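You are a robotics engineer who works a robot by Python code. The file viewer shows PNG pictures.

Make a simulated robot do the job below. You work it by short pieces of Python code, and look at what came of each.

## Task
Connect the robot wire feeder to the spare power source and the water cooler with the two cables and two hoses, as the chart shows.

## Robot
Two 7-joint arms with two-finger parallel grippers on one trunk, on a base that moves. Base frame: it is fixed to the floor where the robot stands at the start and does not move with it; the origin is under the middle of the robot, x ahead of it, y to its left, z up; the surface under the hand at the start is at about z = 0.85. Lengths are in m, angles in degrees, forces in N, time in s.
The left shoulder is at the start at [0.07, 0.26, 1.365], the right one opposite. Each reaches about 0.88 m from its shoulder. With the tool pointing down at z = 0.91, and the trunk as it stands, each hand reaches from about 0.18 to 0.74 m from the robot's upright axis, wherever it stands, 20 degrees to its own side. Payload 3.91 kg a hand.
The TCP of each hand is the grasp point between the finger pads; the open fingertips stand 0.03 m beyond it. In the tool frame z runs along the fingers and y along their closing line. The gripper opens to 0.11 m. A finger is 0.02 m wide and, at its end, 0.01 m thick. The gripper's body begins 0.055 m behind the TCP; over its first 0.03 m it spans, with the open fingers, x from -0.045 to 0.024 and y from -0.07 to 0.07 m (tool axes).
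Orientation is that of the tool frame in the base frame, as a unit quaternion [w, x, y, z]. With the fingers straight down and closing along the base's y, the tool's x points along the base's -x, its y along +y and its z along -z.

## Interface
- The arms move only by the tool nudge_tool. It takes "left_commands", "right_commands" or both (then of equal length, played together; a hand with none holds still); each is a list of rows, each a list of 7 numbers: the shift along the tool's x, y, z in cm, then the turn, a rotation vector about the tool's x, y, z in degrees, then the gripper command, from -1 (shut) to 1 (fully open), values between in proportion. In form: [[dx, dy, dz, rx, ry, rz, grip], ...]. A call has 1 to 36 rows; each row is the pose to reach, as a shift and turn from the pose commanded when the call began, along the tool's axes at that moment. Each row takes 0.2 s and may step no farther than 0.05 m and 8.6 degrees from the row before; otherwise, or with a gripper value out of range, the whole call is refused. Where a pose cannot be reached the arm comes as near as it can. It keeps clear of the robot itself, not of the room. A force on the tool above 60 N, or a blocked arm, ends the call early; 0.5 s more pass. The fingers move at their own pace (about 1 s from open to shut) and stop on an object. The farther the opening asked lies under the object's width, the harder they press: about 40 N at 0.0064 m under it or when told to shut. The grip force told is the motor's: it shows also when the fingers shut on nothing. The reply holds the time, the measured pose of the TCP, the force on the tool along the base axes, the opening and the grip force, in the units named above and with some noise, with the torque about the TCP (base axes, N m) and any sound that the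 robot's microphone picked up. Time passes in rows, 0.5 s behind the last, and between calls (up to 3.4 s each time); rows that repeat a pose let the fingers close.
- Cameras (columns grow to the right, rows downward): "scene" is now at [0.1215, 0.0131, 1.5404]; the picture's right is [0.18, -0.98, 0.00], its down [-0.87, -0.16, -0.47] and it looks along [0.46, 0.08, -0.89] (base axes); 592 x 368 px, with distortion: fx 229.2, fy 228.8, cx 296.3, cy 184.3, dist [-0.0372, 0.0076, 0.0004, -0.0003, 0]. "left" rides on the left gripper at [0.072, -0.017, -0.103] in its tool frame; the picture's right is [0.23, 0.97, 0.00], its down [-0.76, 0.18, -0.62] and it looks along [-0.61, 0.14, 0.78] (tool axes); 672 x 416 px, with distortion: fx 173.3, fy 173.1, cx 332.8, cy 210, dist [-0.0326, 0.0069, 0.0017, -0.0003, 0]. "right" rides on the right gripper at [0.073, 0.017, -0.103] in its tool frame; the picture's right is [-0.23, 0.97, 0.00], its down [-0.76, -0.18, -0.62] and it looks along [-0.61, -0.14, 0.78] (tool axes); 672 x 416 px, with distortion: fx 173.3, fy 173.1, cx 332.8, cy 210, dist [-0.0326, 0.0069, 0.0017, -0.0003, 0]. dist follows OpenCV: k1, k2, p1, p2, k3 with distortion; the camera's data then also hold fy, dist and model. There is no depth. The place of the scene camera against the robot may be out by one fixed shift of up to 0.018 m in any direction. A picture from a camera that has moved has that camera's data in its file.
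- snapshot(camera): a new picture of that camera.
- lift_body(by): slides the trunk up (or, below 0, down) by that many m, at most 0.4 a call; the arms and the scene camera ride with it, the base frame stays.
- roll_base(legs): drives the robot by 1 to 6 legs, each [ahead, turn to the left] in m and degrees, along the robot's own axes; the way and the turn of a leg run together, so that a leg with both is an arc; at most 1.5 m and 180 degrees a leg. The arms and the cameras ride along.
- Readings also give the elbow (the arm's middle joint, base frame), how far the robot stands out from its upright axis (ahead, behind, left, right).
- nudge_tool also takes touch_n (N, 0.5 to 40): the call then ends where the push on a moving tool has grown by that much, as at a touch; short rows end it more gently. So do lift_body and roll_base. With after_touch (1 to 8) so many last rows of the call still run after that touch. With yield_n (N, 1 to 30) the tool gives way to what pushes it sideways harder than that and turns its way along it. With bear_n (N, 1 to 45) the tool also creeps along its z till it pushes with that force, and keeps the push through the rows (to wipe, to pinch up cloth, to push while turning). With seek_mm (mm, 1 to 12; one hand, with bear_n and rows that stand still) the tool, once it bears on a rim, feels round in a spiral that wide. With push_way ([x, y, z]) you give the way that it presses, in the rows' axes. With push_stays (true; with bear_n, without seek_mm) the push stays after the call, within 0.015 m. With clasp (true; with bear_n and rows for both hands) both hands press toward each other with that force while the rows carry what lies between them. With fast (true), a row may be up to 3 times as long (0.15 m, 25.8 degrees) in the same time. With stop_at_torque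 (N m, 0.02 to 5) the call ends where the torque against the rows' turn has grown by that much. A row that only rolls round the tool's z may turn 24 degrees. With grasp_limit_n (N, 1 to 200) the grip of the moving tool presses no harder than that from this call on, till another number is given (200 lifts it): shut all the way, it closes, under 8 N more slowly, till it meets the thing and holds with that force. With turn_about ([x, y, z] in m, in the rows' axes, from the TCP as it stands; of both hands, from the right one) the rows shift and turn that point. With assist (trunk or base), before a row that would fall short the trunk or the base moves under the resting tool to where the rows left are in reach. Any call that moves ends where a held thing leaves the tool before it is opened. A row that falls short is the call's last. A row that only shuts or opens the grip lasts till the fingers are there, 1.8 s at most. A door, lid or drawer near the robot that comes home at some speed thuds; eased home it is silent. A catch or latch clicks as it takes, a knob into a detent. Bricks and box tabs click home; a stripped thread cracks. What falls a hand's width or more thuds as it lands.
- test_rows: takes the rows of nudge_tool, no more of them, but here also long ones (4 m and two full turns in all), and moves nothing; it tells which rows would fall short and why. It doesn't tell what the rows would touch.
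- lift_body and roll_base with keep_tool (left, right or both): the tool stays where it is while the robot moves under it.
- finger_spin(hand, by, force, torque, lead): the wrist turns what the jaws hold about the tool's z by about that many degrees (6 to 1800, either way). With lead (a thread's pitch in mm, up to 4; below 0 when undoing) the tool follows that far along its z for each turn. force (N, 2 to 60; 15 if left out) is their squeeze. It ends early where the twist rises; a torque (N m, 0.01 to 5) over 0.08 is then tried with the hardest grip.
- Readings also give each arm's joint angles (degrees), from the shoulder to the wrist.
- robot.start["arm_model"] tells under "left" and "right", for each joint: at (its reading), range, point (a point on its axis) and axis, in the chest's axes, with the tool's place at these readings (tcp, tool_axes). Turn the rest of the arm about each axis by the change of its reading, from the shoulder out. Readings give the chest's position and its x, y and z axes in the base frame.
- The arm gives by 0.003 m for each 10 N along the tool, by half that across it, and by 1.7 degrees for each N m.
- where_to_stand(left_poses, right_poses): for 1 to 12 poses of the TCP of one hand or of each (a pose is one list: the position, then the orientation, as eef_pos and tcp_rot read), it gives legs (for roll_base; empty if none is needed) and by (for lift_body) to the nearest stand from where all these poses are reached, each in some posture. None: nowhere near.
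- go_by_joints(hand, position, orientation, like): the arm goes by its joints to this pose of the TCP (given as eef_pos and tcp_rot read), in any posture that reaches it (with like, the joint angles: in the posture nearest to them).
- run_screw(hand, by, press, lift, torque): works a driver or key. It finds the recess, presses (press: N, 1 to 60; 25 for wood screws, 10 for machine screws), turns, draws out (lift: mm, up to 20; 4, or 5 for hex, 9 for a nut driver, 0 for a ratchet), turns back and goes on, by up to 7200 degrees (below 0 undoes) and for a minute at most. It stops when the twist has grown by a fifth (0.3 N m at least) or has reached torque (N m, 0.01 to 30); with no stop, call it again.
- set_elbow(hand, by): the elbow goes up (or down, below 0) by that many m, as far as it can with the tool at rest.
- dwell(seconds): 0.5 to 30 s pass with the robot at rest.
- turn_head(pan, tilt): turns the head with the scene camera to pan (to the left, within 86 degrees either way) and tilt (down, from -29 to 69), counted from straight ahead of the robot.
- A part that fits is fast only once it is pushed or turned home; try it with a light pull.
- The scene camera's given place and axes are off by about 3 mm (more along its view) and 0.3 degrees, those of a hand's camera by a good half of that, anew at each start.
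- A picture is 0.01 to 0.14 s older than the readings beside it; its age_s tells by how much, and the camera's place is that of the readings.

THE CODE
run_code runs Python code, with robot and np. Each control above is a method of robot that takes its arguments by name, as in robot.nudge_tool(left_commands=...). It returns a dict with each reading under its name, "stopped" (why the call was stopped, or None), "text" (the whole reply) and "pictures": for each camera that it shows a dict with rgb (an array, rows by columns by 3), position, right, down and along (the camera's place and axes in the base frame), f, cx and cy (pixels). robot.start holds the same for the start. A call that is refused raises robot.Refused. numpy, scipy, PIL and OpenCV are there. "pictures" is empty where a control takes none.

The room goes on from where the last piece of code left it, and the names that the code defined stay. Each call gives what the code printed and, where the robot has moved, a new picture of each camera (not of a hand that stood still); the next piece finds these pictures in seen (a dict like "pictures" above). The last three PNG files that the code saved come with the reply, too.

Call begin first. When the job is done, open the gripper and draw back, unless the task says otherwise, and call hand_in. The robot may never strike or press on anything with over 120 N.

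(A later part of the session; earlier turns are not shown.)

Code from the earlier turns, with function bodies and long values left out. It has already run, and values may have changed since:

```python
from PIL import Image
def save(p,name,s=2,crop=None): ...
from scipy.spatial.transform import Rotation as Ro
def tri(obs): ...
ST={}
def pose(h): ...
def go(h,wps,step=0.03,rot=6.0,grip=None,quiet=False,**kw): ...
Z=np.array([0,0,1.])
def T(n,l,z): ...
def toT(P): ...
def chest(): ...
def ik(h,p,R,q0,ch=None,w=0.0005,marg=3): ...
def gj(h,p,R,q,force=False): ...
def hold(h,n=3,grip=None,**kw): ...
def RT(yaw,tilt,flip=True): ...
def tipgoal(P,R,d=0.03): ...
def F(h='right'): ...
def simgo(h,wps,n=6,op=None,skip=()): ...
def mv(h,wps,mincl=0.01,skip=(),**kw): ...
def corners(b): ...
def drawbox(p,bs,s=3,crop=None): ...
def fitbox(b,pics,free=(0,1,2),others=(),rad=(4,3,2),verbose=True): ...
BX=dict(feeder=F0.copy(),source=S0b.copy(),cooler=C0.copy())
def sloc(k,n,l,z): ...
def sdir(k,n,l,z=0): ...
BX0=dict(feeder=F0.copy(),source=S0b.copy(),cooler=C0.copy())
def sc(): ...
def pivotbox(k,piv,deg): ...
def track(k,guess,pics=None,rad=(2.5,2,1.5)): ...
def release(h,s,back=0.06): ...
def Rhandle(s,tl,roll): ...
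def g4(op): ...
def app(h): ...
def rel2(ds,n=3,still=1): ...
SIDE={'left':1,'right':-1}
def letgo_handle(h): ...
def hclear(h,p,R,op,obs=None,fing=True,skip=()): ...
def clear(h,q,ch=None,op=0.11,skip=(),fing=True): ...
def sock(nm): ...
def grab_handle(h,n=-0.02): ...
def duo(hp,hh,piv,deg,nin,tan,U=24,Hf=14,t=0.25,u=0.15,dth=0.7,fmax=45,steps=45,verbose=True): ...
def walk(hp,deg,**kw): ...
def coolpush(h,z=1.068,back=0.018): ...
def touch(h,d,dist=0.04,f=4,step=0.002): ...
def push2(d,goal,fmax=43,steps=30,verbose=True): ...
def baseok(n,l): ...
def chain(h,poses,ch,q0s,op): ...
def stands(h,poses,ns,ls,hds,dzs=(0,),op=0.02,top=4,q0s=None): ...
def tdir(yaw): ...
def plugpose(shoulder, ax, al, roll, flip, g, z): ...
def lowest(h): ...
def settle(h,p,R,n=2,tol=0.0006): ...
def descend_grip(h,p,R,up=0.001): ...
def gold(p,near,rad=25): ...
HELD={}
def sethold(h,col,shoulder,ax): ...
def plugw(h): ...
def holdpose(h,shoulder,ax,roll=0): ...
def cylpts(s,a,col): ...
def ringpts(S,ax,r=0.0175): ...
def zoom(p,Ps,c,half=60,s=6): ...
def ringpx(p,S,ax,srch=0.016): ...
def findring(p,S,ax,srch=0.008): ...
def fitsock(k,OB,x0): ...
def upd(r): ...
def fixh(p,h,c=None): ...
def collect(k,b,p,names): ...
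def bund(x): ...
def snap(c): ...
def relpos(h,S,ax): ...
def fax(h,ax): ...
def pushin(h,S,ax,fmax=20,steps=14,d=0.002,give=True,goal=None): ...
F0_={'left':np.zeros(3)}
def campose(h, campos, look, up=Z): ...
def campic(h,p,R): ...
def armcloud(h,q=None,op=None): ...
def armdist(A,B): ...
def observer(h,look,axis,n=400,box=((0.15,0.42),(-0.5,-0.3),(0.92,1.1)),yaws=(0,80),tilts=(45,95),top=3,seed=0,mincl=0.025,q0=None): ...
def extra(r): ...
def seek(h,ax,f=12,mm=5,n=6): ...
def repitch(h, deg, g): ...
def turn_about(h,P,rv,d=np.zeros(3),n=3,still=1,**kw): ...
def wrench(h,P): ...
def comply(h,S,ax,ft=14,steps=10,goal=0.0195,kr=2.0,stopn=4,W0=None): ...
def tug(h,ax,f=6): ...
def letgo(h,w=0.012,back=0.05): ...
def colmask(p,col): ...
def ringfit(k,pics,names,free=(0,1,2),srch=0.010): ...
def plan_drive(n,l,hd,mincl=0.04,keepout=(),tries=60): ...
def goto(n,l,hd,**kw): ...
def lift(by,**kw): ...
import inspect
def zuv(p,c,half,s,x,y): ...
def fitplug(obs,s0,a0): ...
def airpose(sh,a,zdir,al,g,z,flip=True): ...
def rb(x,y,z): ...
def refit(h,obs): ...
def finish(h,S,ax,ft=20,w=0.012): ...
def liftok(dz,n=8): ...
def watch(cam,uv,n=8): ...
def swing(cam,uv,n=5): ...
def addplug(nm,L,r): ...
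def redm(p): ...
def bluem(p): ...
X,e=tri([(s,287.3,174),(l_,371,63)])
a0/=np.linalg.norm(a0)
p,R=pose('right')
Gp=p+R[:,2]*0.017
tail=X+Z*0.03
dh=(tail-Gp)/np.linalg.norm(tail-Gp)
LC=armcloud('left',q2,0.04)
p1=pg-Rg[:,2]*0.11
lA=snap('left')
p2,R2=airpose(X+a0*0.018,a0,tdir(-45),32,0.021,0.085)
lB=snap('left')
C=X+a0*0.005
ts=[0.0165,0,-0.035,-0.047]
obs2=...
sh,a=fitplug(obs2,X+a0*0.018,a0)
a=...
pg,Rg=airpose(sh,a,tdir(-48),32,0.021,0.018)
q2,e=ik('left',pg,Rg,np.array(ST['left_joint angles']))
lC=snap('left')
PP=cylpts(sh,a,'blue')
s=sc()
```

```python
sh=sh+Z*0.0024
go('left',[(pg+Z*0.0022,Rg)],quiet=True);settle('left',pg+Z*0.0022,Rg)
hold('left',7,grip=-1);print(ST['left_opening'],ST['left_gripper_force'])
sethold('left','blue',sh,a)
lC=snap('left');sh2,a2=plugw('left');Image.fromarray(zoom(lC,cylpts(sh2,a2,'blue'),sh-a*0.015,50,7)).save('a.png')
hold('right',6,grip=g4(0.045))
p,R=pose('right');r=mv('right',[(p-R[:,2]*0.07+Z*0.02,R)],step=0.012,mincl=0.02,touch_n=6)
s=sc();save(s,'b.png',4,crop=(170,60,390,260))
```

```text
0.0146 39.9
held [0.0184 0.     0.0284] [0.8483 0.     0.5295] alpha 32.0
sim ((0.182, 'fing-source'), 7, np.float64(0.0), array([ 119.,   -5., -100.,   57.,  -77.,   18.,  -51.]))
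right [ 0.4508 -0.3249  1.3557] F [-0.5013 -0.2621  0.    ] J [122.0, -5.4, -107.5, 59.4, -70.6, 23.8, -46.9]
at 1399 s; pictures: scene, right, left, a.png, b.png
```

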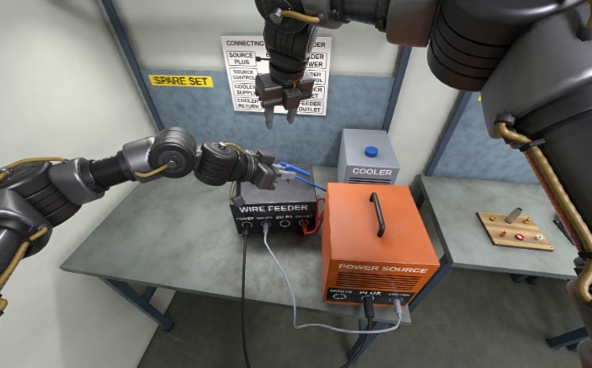

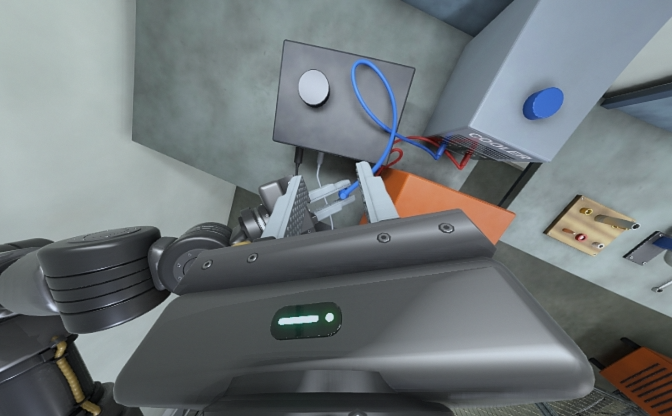

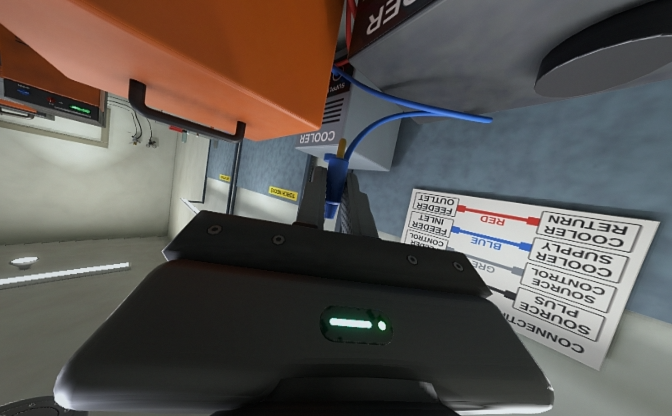

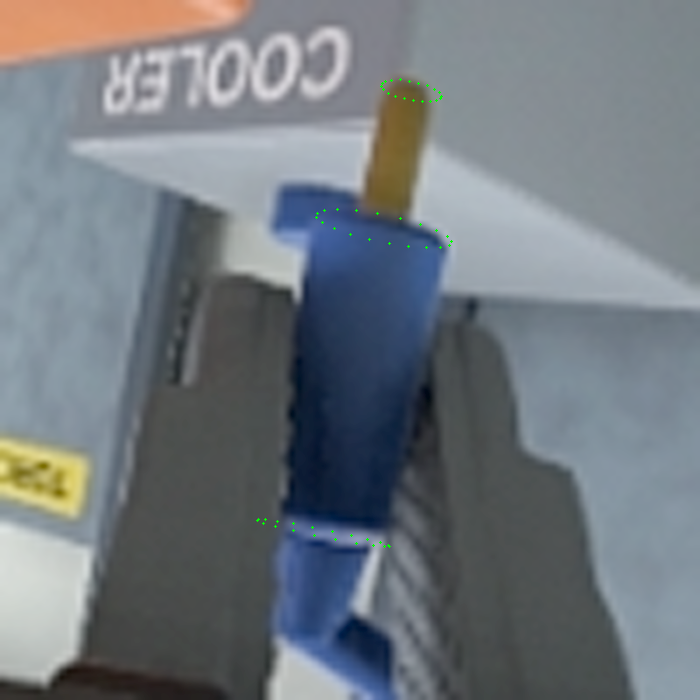

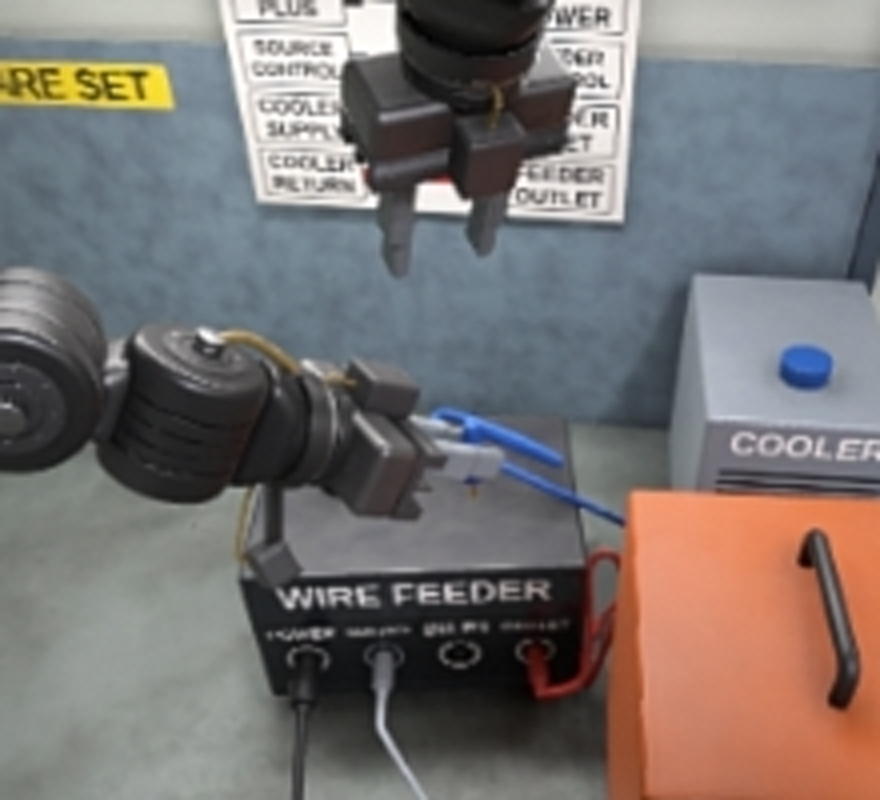

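```python
r=mv('right',[(T(0.47,-0.56,1.33),RT(65,40))],step=0.03,mincl=0.03,grip=-1)
S,ax=sock('INLET');u=np.cross(Z,ax)
for roll in(0,8,16): 
    pp,Rl=holdpose('left',S-ax*0.021,ax,roll);print(roll,hclear('left',pp+ax*0.02,Rl,0.028,fing=False),hclear('left',pp,Rl,0.028)[:2])
pp,Rl=holdpose('left',S-ax*0.021,ax,8)
R0=pose('left')[1];rv=Ro.from_matrix(R0.T@Rl).as_rotvec();print(np.degrees(rv))
w=[(T(0.39,-0.31,1.17),R0@Ro.from_rotvec(rv*0.5).as_matrix()),(pp-ax*0.07+Z*0.16,Rl)]
print(simgo('left',w))
r=mv('left',w,step=0.02,mincl=0.02)
s=sc();r_=snap('right');save(s,'a.png',4,crop=(170,100,390,300));save(r_,'b.png',4,crop=(200,20,440,220))
```

```text
sim ((0.152, 'fing-handle'), 17, np.float64(0.0), array([ 117.,   42., -105.,   93.,  -50.,   21.,  -84.]))
right [ 0.468  -0.5608  1.3293] F [ 0.4771 -0.1495 -0.1   ] J [116.8, 42.6, -104.5, 93.5, -50.3, 20.7, -84.1]
0 [(0.03, 'hand-feeder'), (0.037, 'hand-pFCTRL'), (0.041, 'hand-pOUTLET')] [(0.027, 'fing-feeder'), (0.034, 'fing-pFCTRL')]
8 [(0.025, 'hand-feeder'), (0.029, 'hand-pFCTRL'), (0.049, 'hand-pOUTLET')] [(0.027, 'fing-feeder'), (0.032, 'fing-pFCTRL')]
16 [(0.019, 'hand-feeder'), (0.021, 'hand-pFCTRL'), (0.057, 'hand-pOUTLET')] [(0.027, 'fing-feeder'), (0.03, 'fing-pFCTRL')]
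[ 23.9007  43.7417 124.9113]
((0.079, 'hand-source'), 21, np.float64(0.0), array([ 100.,    4., -116.,  106.,  -63.,  -30.,   15.]))
sim ((0.079, 'hand-source'), 21, np.float64(0.0), array([ 100.,    4., -116.,  106.,  -63.,  -30.,   15.]))
left [ 0.3564 -0.3346  1.0924] F [ 0.1368 -0.5668  0.6   ] J [100.8, 3.9, -116.7, 106.1, -62.2, -29.3, 15.1]
at 1407 s; pictures: scene, right, left, a.png, b.png
```

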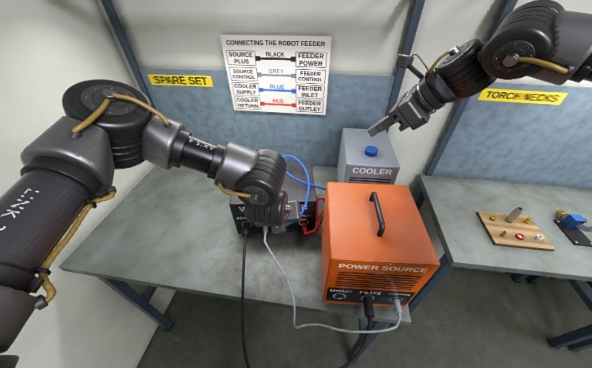

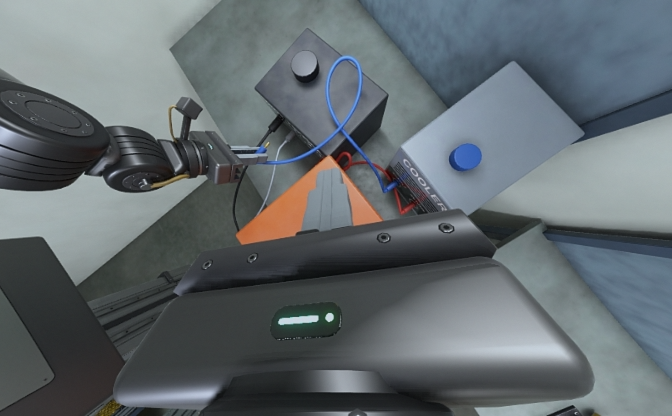

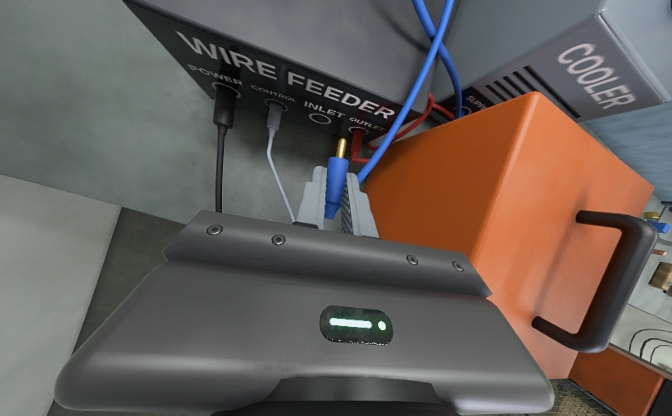

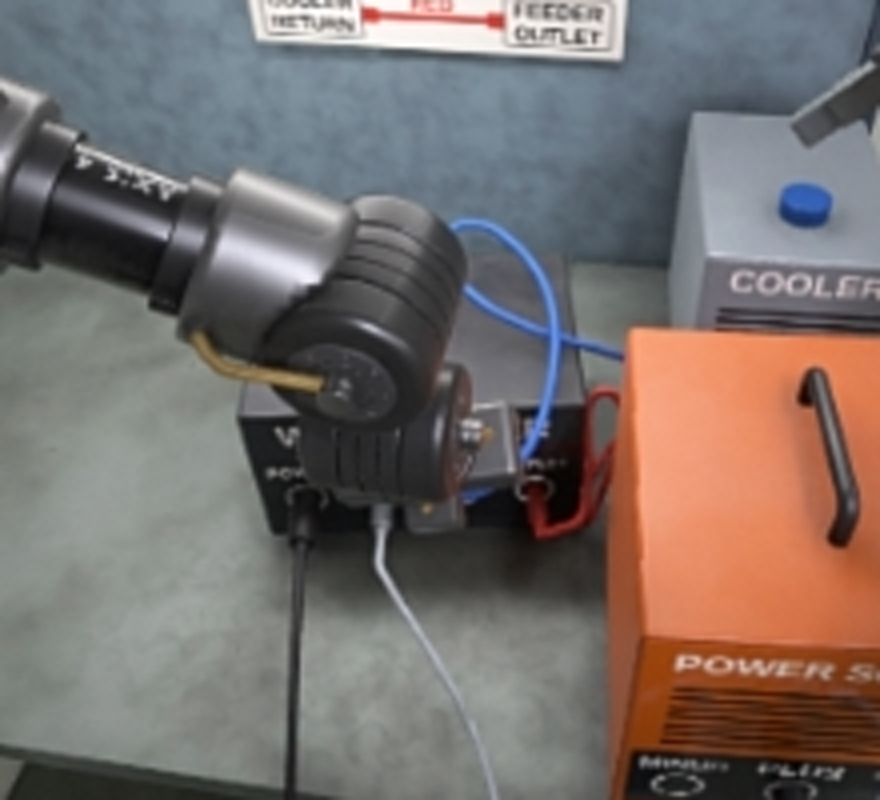

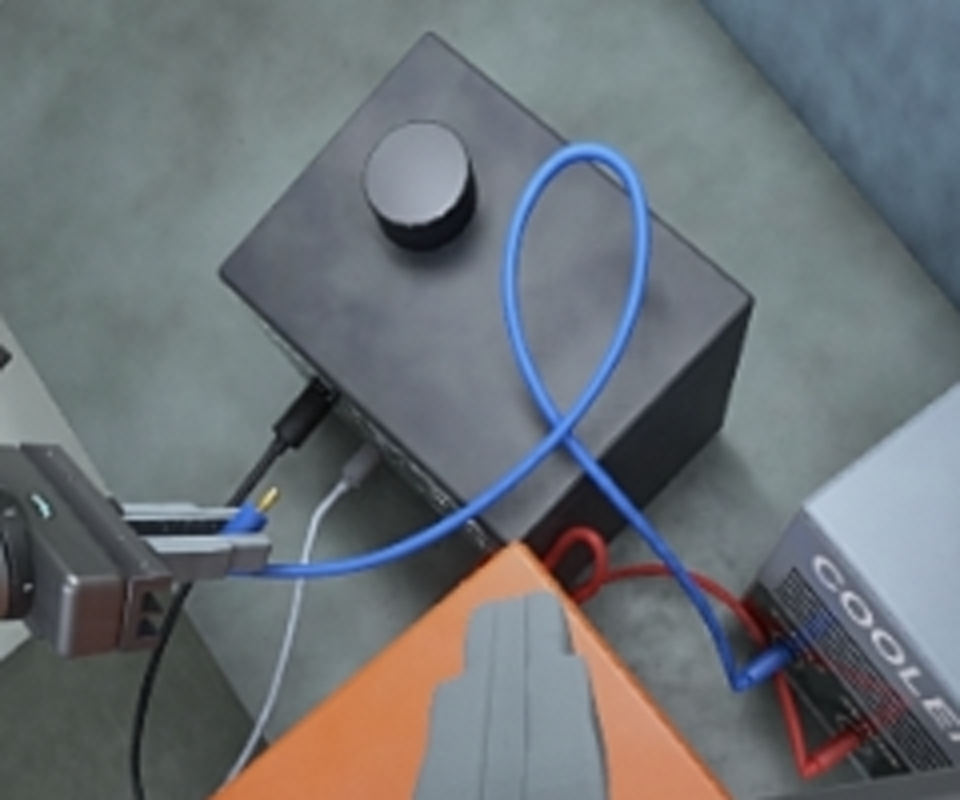

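```python
r=mv('left',[(pp-ax*0.06+Z*0.06,Rl),(pp-ax*0.045+Z*0.005,Rl)],step=0.015,mincl=0.012,touch_n=6)
l0=snap('left')
r=mv('left',[(pp-ax*0.014,Rl)],step=0.01,mincl=0.012,touch_n=6)
o=observer('right',S-ax*0.025,ax,n=500,box=((0.33,0.50),(-0.52,-0.42),(1.13,1.2)),yaws=(50,110),tilts=(25,70),q0=ST['right_joint angles'])
if o: r=mv('right',[(o[0][0]+Z*0.06,o[0][1]),(o[0][0],o[0][1])],step=0.025,mincl=0.02)
l1=snap('left');r1=snap('right')
ringfit('feeder',[l0,l1,r1],['INLET'],free=(0,1))
S,ax=sock('INLET');sh2,a2=plugw('left');PP=np.vstack([cylpts(sh2,a2,'blue'),ringpts(S,ax)]);C=S-ax*0.018
Image.fromarray(np.hstack([zoom(l1,PP,C,40,9),zoom(r1,PP,C,24,15)])).save('a.png')
```

```text
sim ((0.047, 'fing-pFCTRL'), 20, np.float64(0.0), array([  83.,    2., -127.,   86.,  -42.,  -36.,   -4.]))
left [ 0.378  -0.3256  0.9346] F [-0.584   0.8118  0.9   ] J [82.5, 2.8, -125.2, 87.0, -43.7, -37.2, -4.7]
sim ((0.039, 'fing-pFCTRL'), 21, np.float64(0.0), array([  82.,    2., -126.,   79.,  -40.,  -32.,  -10.]))
left [ 0.4126 -0.3214  0.9307] F [-0.1794 -0.5725 -0.6   ] J [81.9, 2.0, -125.4, 79.0, -40.3, -31.9, -10.3]
[ 0.3702 -0.5117  1.1763] [ 0.3445  0.6805 -0.6467] L 0.453 armdist 0.131 [  97.   49. -107.  121.  -28.  -13.  -81.]
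[ 0.4611 -0.5187  1.1709] [ 0.0957  0.6688 -0.7372] L 0.439 armdist 0.174 [ 100.   39. -110.   89.  -34.   22. -103.]
[ 0.3601 -0.5125  1.1736] [ 0.1005  0.7154 -0.6915] L 0.447 armdist 0.126 [  99.   48. -108.  114.  -31.    7.  -96.]
sim ((0.027, 'hand-handle'), 21, np.float64(0.0), array([  97.,   49., -107.,  121.,  -29.,  -13.,  -81.]))
right [ 0.3696 -0.5096  1.178 ] F [ 0.7335 -0.3347  0.    ] J [96.7, 49.2, -105.4, 121.1, -30.4, -13.0, -80.4]
feeder [ 0.575  -0.2575 10.1209] from start [ 0.0106  0.0158 -7.2791] ['INLET', 'INLET'] [-0.6  0.2  0.6 -0.2]
at 1419 s; pictures: scene, right, left, a.png
```

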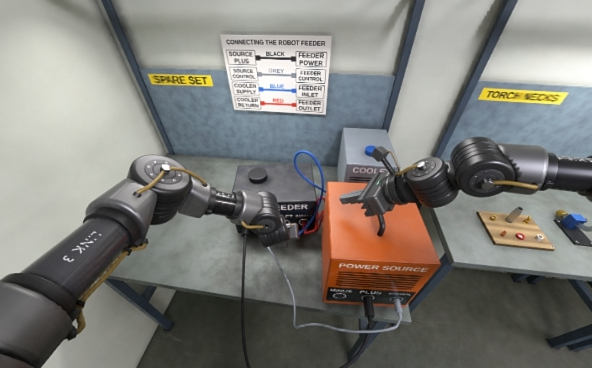

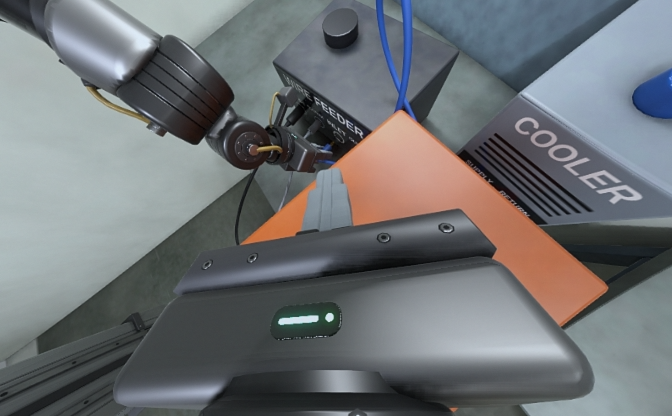

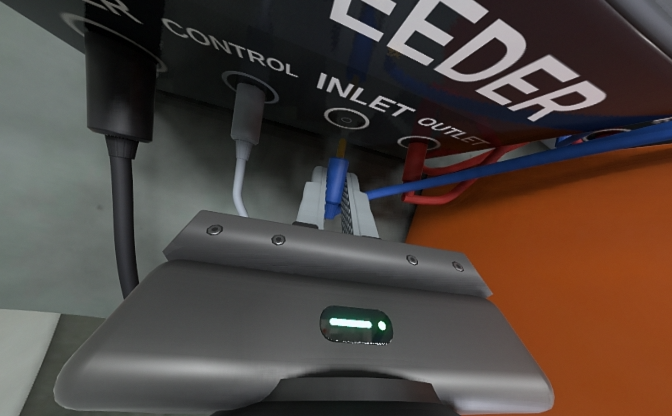

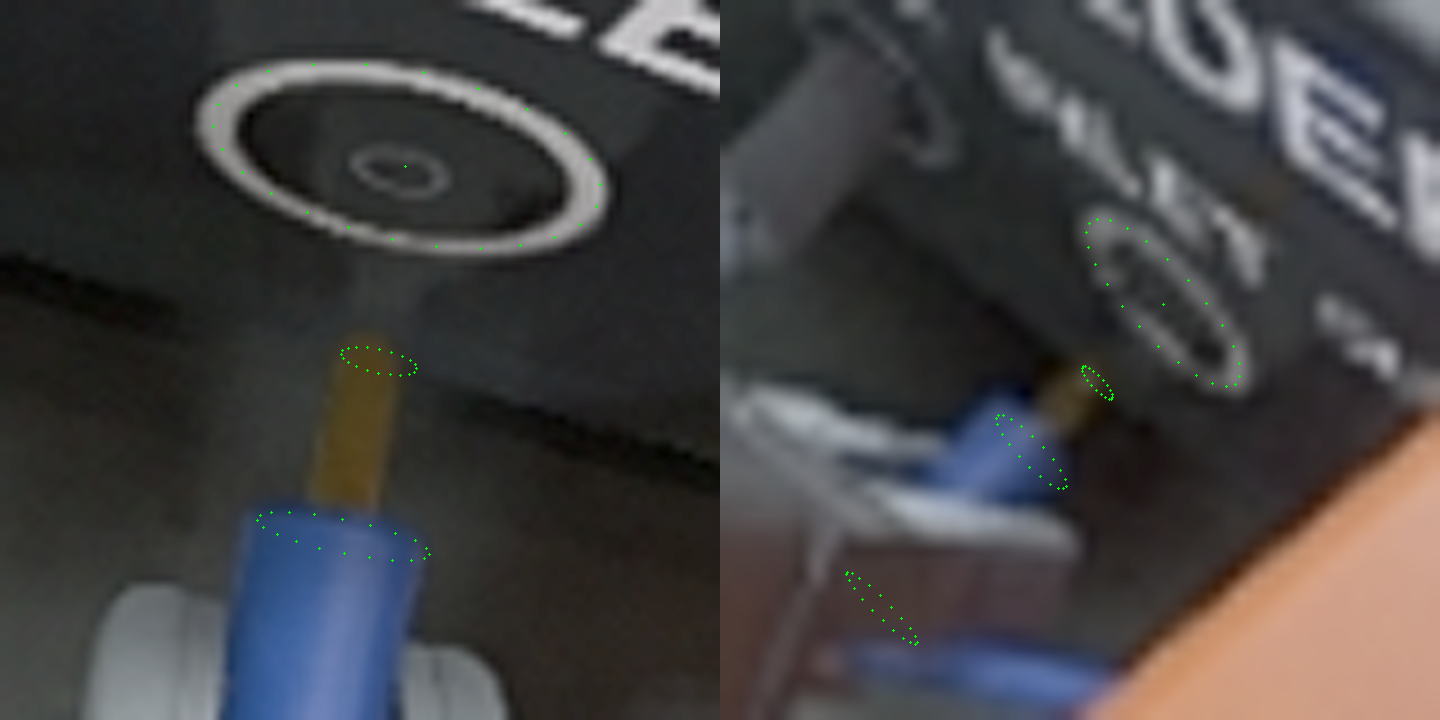

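```python
Sh,e=tri([(l1,*zuv(l1,C,40,9,399,171)),(r1,*zuv(r1,C,24,15,443,304))]);print('hole',toT(Sh),e,toT(Sh-S))
Tp,e=tri([(l1,*zuv(l1,C,40,9,368,342)),(r1,*zuv(r1,C,24,15,372,368))]);print('tip',toT(Tp),e,toT(Tp-(sh2+a2*0.016)))
d=Tp-Sh;print(d@ax,d@u,d[2],relpos('left',S,ax))
d[2]=np.clip(d[2],-0.002,0.002)
p,R=pose('left');tg=p-d-ax*0.005
go('left',[(tg,R)],step=0.004,quiet=True,touch_n=6);settle('left',tg,R);print(relpos('left',S,ax))
hold('left',3);F0_['left']=app('left');W0=wrench('left',S)
pushin('left',S,ax,fmax=4.5,steps=6,d=0.002)
r1=snap('right');l1=snap('left')
Image.fromarray(np.hstack([zoom(l1,None,S,30,12),zoom(r1,None,S,24,15)])).save('a.png')
```

```text
hole [ 0.4757 -0.3109  0.9158] [0.0003, 0.0003] [-0.      0.0003 -0.0007]
tip [ 0.4596 -0.3135  0.9178] [0.0, 0.0] [0.0006 0.0018 0.0015]
-0.01624845117127252 0.0002565181672038591 0.002047018083271457 [-0.0171 -0.0012 -0.0001]
[-0.0057 -0.0012 -0.0027]
0 [-0.0037 -0.0009 -0.0027] [ 0.2 -1.3 -0.6] [-0.06, -0.04, -0.01] 
1 [-0.0018 -0.0012 -0.0025] [ 1.1 -0.8 -0.2] [-0.03, -0.04, -0.03] 
2 [-0.0006 -0.0015 -0.0012] [ 2.   0.4 -2.2] [-0.02, -0.14, 0.0] 
3 [ 0.0011 -0.0012 -0.0007] [ 2.3 -0.4 -1.5] [-0.02, -0.09, 0.03] 
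4 [ 0.0017 -0.0012 -0.0008] [ 3.6 -1.2 -3. ] [-0.01, -0.12, 0.02] 
5 [ 0.0025 -0.0012 -0.001 ] [ 4.5 -1.  -3.3] [-0.02, -0.1, 0.06]
at 1427 s; pictures: scene, left, a.png
```

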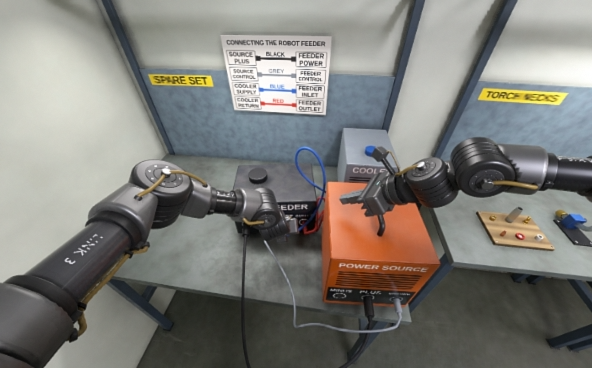

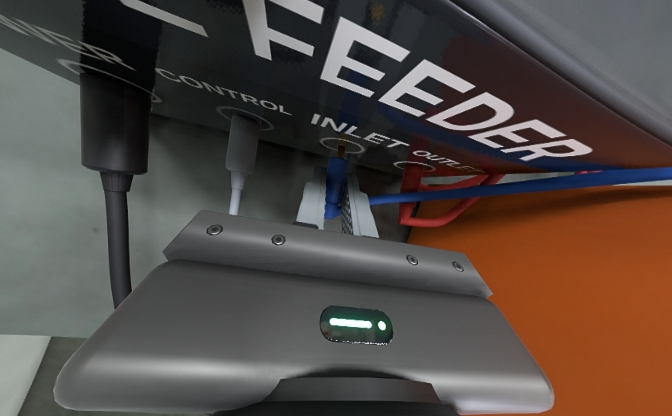

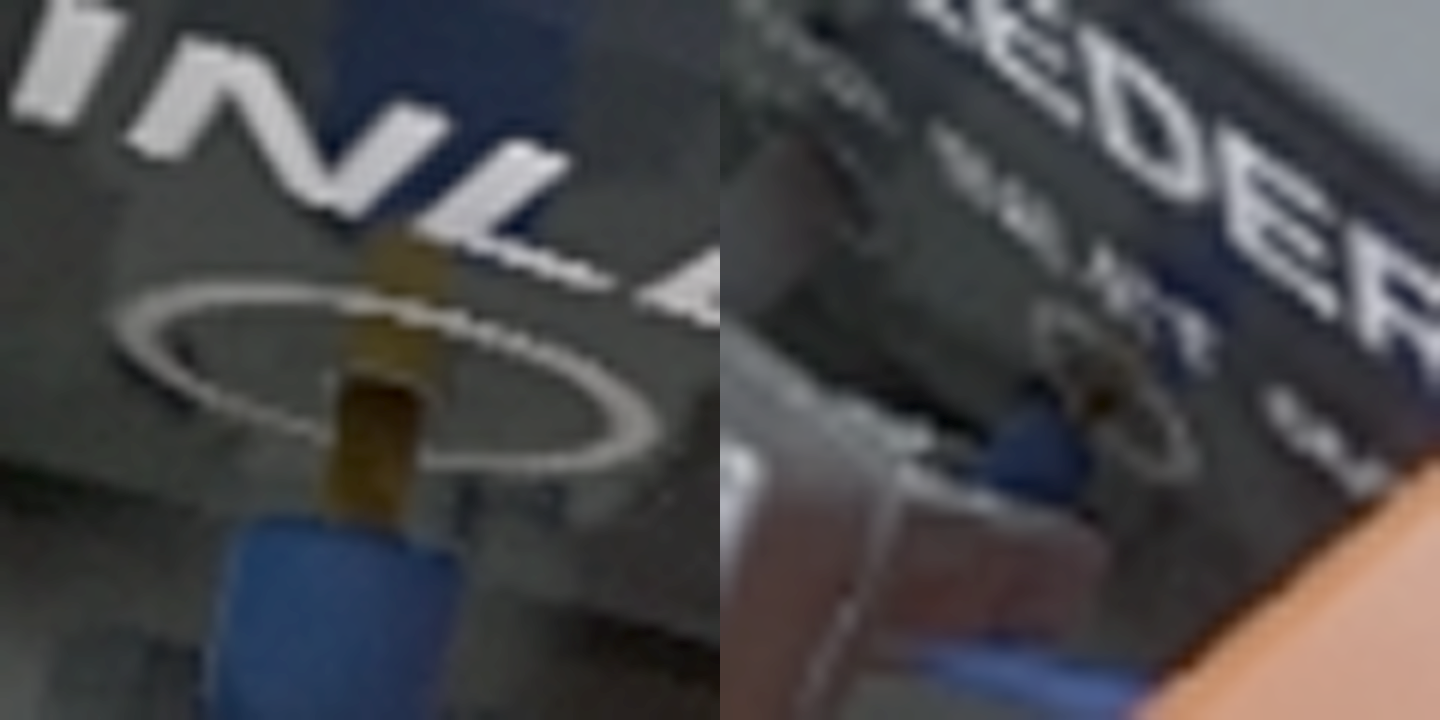

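```python
comply('left',S,ax,ft=18,steps=12,kr=3,stopn=2)
r1=snap('right');l1=snap('left')
Image.fromarray(np.hstack([zoom(l1,None,S,30,12),zoom(r1,None,S,24,15)])).save('a.png')
```

```text
0 [ 0.0067 -0.0023  0.0006] F [ 3.9 -0.9 -0.1] M(u,z) -0.04 -0.01 pitch -0.1 
1 [ 0.0077 -0.0019 -0.0017] F [ 8.9 -1.1 -1.3] M(u,z) -0.06 -0.01 pitch -0.1 
2 [ 0.0092 -0.0017 -0.001 ] F [10.5 -2.6 -0. ] M(u,z) -0.05 -0.05 pitch 0.0 
3 [ 0.0096 -0.0016 -0.0011] F [13.1 -0.  -0.7] M(u,z) -0.02 0.02 pitch -0.1 
  >> heard: snap
4 [ 0.0129 -0.0012 -0.0019] F [11.4 -0.2 -2.1] M(u,z) -0.01 -0.03 pitch 0.2 
5 [ 0.0132 -0.001  -0.002 ] F [15.1 -1.2 -1. ] M(u,z) 0.04 0.01 pitch 0.0 
6 [ 0.0132 -0.001  -0.0019] F [15.3 -0.3  0.7] M(u,z) 0.06 0.05 pitch -0.2 
7 [ 0.0132 -0.001  -0.002 ] F [16.9 -1.8 -1. ] M(u,z) 0.02 -0.04 pitch -0.4
at 1436 s; pictures: scene, left, a.png
```

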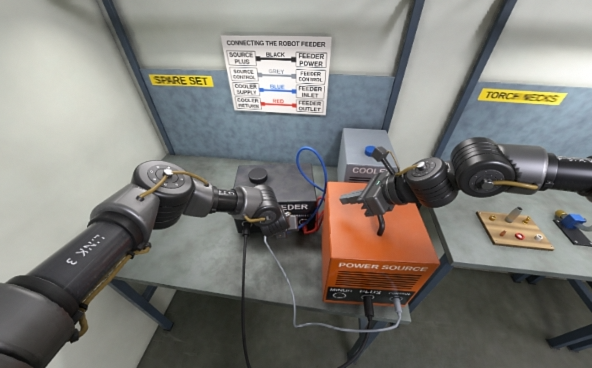

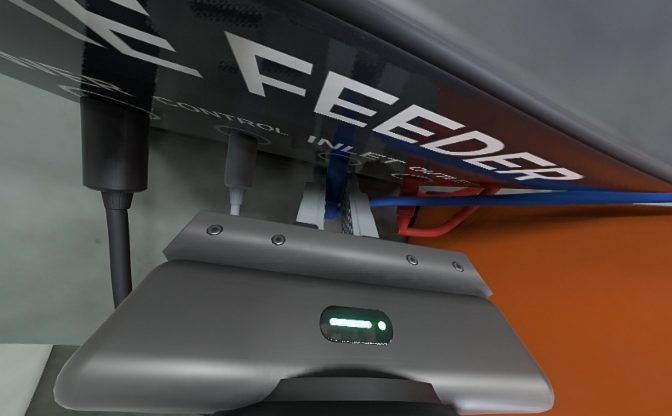

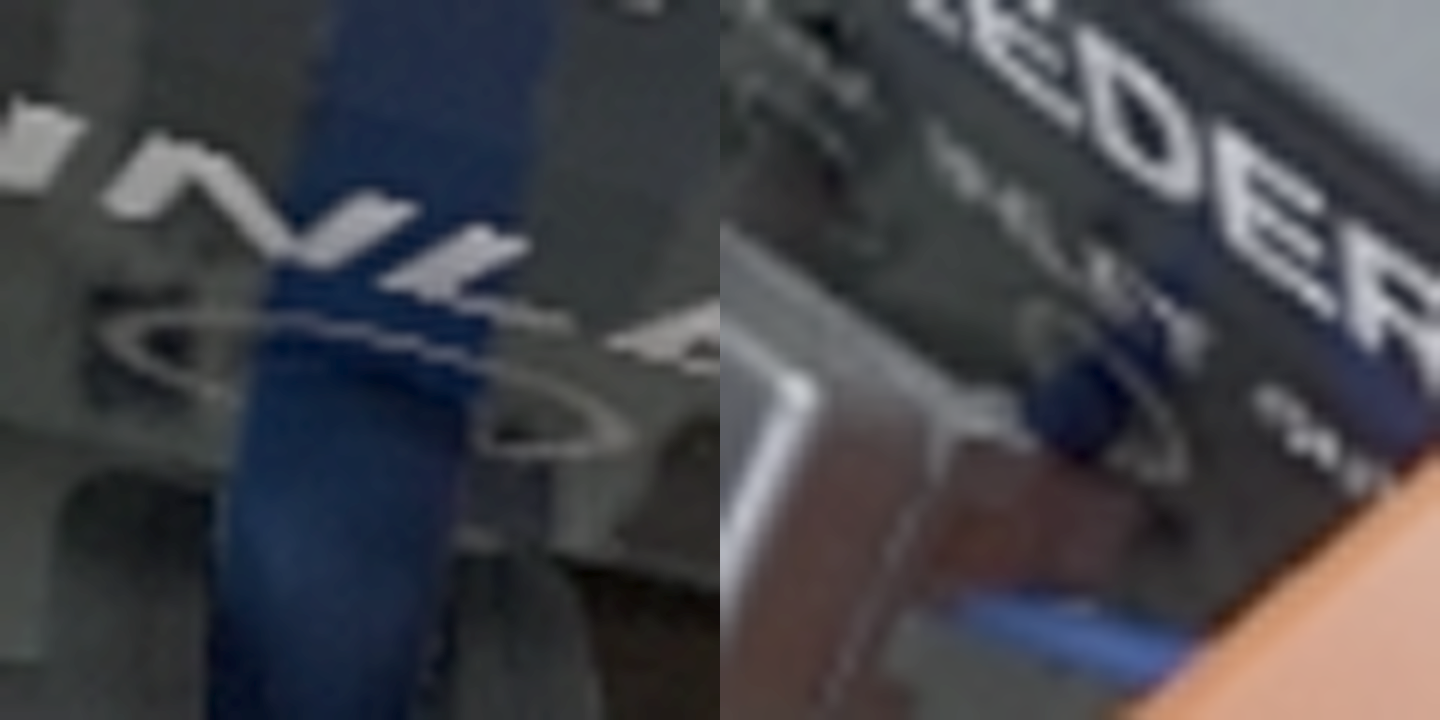

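```python
finish('left',S,ax,ft=20,w=0.010)
p,R=pose('left')
r=mv('left',[(p-R[:,2]*0.05,R),(p-R[:,2]*0.13+u*0.03,R)],step=0.01,mincl=0.003,touch_n=6);HELD.pop('left',None);addplug('INLET',0.05,0.008)
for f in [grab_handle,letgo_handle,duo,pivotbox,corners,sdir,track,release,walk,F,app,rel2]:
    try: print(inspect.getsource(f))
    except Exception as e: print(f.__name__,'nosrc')
print(BX,BX0)
```

```text
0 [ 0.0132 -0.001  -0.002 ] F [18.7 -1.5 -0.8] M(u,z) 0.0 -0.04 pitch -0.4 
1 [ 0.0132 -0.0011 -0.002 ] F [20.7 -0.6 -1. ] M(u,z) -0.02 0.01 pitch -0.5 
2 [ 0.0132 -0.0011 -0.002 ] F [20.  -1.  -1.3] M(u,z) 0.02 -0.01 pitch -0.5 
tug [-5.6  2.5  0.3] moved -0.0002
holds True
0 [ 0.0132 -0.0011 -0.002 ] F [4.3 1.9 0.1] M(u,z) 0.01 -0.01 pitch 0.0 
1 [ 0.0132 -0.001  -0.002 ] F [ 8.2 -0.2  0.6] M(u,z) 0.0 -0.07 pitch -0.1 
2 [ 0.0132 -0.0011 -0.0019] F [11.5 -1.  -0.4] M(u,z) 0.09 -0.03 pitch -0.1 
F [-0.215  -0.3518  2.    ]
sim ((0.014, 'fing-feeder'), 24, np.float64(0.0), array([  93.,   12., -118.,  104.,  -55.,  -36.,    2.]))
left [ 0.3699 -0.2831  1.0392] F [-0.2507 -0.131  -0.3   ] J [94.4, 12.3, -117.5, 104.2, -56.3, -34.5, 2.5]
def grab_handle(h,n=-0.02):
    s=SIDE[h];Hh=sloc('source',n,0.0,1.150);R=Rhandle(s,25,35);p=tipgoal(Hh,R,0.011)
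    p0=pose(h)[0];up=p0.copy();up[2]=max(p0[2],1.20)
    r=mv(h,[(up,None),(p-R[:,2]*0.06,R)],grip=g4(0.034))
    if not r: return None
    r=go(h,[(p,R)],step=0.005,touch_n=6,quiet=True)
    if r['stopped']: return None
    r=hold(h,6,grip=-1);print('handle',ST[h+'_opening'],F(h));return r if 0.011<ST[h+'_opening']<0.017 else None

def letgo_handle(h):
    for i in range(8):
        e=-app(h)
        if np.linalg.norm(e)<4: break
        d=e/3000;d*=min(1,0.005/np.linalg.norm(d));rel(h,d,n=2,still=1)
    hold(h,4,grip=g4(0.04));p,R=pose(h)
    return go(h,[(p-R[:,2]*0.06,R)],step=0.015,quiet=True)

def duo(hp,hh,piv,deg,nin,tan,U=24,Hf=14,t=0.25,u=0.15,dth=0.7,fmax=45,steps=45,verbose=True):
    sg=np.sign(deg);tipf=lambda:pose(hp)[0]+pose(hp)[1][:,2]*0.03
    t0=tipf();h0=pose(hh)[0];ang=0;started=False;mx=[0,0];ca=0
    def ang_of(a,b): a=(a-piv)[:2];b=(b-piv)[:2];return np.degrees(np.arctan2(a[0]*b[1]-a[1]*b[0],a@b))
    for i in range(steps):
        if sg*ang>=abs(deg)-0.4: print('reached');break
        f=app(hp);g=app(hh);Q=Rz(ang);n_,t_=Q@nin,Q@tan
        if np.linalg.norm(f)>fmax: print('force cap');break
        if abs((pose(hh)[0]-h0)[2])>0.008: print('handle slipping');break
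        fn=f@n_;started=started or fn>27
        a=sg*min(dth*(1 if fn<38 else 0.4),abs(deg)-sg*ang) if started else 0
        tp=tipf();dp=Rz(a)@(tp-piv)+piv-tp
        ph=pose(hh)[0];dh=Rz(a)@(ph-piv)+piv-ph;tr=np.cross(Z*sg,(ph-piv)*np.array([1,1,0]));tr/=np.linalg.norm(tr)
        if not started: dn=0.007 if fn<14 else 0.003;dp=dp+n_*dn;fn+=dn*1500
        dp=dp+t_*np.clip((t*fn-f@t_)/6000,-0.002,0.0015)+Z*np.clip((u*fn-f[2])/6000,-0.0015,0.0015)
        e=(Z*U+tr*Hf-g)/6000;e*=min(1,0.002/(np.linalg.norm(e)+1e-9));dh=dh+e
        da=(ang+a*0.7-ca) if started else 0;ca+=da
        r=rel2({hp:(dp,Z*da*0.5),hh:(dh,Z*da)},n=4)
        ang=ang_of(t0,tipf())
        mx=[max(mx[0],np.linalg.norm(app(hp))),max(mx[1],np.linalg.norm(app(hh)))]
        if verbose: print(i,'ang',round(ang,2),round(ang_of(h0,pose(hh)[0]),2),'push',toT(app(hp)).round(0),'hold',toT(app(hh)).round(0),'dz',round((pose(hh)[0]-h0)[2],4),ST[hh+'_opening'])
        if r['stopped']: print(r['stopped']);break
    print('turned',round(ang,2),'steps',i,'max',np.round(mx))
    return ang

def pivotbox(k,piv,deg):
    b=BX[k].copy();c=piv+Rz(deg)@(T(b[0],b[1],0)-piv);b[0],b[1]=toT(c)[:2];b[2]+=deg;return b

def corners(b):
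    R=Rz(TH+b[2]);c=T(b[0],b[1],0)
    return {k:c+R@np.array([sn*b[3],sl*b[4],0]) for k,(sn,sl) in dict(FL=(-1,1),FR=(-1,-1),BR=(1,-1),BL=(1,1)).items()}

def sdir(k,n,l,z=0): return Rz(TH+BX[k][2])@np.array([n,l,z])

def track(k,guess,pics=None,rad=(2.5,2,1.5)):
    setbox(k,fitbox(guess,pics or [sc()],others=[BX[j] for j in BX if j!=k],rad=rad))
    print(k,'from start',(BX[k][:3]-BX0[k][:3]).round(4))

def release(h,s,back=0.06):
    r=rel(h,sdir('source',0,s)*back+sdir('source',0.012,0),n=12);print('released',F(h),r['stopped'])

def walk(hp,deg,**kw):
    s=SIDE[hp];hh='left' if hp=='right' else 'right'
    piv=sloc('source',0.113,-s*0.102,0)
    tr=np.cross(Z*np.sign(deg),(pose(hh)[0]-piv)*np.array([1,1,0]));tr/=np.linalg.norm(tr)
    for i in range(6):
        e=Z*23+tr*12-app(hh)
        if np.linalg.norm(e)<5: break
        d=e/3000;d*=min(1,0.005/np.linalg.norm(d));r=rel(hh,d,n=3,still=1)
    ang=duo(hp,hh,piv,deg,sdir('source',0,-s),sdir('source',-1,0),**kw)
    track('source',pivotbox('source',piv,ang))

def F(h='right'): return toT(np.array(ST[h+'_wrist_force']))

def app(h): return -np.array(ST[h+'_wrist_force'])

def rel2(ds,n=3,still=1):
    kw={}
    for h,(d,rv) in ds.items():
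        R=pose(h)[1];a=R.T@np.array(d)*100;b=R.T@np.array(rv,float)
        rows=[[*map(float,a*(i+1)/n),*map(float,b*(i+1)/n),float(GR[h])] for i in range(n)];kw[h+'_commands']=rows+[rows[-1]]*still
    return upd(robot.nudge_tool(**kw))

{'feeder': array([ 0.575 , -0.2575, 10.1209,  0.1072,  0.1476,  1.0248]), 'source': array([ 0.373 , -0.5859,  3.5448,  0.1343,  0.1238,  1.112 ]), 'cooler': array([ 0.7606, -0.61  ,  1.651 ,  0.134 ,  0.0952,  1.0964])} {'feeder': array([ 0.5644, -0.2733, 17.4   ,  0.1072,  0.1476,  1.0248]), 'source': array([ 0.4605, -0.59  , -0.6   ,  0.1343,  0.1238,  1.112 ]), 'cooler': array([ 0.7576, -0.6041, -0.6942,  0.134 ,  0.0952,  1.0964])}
at 1456 s; pictures: scene, left
```

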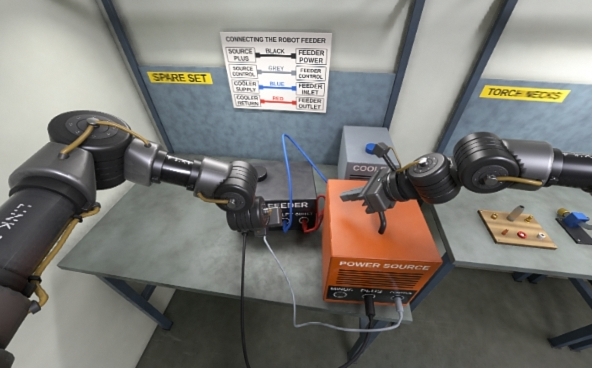

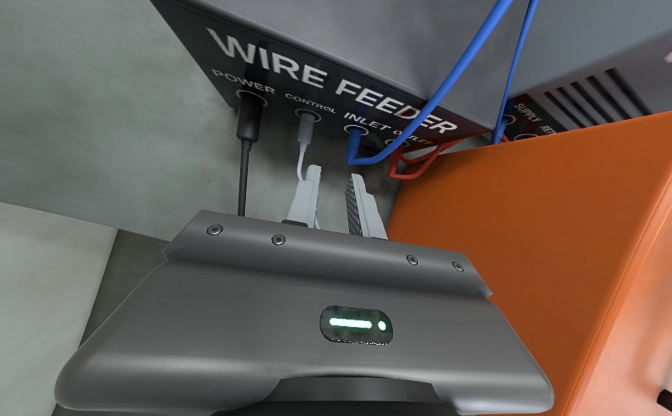

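```python
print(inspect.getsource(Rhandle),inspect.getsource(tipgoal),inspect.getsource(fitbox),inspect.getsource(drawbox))
def pushpose(h,back=0.0):
    s_=SIDE[h];R=RT(BX['source'][2]-s_*32,78);tip=sloc('source',-BX['source'][3]-0.006-back,s_*0.098,1.078)
    return tip-R[:,2]*0.03,R
def handlepose(h,n=-0.02):
    R=Rhandle(SIDE[h],25,35);return tipgoal(sloc('source',n,0.0,1.150),R,0.011),R
for h in SIDE:
    print(h,hclear(h,*pushpose(h),0.0,fing=False))
    o=stands(h,[pushpose(h,0.02),pushpose(h,-0.05)],(-0.26,-0.32,-0.38),(-0.58,),(0,),dzs=(0,0.08),op=0.0,top=6,q0s=[[70,45,-100,120,0,-20,-80]])
    o=stands(h,[handlepose(h),handlepose(h,0.035)],(-0.26,-0.32,-0.38),(-0.58,),(0,),dzs=(0,0.08),op=0.014,top=6,q0s=[[95,35,-100,90,-40,0,-30]])
```

```text
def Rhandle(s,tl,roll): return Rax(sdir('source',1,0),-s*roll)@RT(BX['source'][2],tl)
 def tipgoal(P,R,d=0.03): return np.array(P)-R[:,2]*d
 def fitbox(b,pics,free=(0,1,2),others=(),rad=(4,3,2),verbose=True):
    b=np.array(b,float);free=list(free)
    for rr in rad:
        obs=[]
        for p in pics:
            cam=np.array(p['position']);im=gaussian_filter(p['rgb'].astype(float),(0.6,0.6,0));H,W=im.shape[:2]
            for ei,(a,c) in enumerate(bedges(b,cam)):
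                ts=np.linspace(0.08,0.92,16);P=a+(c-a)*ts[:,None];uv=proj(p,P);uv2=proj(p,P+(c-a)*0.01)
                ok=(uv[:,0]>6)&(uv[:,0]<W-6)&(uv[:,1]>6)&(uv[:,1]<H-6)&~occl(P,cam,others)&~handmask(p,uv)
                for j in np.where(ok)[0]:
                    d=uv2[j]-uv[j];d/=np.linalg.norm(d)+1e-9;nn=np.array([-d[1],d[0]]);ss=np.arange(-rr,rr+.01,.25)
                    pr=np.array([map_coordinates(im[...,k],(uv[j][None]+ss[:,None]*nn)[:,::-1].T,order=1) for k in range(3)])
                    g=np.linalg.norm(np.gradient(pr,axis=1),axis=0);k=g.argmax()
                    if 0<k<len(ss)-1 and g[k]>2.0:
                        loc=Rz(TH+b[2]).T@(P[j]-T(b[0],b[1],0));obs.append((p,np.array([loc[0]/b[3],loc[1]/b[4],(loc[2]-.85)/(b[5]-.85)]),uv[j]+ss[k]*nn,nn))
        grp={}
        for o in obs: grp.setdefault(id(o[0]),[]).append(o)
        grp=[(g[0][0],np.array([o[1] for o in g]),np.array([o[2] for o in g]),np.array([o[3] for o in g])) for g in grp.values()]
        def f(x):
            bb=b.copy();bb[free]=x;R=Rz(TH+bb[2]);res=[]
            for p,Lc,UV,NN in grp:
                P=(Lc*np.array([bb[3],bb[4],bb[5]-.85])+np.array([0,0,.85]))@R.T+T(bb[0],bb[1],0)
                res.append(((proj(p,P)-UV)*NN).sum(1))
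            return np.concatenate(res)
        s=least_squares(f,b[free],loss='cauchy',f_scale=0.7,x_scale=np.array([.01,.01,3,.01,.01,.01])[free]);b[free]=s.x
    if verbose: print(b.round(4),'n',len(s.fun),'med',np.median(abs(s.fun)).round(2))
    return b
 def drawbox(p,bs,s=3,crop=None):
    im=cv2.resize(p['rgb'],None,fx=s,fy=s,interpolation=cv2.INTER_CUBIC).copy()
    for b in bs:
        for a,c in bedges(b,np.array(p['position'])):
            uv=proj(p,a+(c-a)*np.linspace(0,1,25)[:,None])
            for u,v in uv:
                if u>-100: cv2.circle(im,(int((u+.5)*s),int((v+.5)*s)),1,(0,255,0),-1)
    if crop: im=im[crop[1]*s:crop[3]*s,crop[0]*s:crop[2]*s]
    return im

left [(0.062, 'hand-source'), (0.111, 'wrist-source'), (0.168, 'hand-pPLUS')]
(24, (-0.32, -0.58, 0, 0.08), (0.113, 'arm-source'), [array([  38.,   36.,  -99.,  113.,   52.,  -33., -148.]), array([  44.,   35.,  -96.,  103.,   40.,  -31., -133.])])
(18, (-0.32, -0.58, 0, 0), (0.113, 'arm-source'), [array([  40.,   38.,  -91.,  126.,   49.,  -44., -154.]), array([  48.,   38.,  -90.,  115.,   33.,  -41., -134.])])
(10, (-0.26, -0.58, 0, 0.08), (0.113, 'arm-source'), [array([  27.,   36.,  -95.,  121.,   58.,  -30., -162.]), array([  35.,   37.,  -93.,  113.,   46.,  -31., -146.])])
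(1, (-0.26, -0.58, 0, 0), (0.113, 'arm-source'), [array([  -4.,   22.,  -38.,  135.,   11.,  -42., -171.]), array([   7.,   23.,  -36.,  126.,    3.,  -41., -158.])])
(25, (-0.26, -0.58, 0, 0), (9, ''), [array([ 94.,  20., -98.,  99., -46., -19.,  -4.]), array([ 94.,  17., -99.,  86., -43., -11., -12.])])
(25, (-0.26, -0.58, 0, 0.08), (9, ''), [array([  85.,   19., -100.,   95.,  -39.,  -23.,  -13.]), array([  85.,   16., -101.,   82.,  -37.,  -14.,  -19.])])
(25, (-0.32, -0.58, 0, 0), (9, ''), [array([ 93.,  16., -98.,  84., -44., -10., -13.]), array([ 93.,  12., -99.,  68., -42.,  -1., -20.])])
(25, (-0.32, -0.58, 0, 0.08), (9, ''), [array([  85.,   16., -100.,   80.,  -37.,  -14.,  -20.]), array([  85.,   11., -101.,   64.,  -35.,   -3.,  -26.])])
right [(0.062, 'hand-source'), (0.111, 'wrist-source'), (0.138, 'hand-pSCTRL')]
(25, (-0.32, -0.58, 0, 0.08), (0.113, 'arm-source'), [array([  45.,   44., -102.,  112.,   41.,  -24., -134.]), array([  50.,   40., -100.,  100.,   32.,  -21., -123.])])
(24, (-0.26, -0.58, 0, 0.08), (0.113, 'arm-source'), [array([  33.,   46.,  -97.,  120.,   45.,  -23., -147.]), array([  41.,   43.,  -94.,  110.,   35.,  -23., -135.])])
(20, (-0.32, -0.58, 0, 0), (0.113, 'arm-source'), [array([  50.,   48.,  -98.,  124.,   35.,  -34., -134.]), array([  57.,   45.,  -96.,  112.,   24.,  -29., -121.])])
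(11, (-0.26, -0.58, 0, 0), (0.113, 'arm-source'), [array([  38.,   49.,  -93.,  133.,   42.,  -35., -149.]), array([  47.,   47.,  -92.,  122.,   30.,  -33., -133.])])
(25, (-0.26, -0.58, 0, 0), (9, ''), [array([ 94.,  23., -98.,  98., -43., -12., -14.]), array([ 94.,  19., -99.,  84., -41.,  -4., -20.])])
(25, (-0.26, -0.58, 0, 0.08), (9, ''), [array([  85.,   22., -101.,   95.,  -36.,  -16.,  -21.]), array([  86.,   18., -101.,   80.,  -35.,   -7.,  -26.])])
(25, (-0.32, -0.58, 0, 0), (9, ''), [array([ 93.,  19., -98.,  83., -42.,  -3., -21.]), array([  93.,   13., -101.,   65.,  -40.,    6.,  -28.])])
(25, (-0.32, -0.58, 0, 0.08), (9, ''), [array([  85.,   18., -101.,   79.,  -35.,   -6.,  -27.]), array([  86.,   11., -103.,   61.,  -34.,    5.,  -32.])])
at 1456 s; pictures: none, as the robot has not moved
```

```python
r=mv('left',[(T(0.33,-0.22,1.25),RT(-30,45))],step=0.035,mincl=0.02,grip=-1)
r=mv('right',[(T(0.38,-0.62,1.30),RT(40,45))],step=0.035,mincl=0.02)
r=goto(-0.32,-0.58,0,tries=200)
lift(1.43-chest()[0][2]);upd(robot.turn_head(pan=0,tilt=45))
s=sc();b=fitbox(BX['source'],[s],others=[BX['feeder'],BX['cooler']],rad=(2.5,2,1.5));print(b[:3]-BX['source'][:3])
Image.fromarray(drawbox(s,list(BX.values()),4,crop=(170,70,400,260))).save('a.png')
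```

```text
sim ((0.081, 'fing-feeder'), 17, np.float64(0.0), array([ 116.,   41., -109.,  127.,  -46.,  -19.,  -45.]))
left [ 0.3276 -0.2224  1.2488] F [-0.2564  0.1851  0.5   ] J [115.7, 41.1, -108.6, 127.3, -46.8, -18.9, -44.7]
sim ((0.051, 'hand-handle'), 17, np.float64(0.0), array([ 121.,   58., -103.,  127.,  -56.,   -7.,  -50.]))
right [ 0.3783 -0.6231  1.2985] F [-0.1737 -0.8887  0.1   ] J [120.4, 58.7, -102.2, 127.8, -55.7, -7.6, -50.3]
route [[0.0, 38.67], [-0.19, 0.0], [0.0, -46.57]] clear 0.106
base [-0.3161 -0.5772  0.    ] 0.5 None
chest [-0.1283, -0.6471, 1.4284] None
[ 0.3781 -0.5849  4.2864  0.1343  0.1238  1.112 ] n 102 med 0.25
[0.0051 0.001  0.7417]
at 1468 s; pictures: scene, right, left, a.png
```

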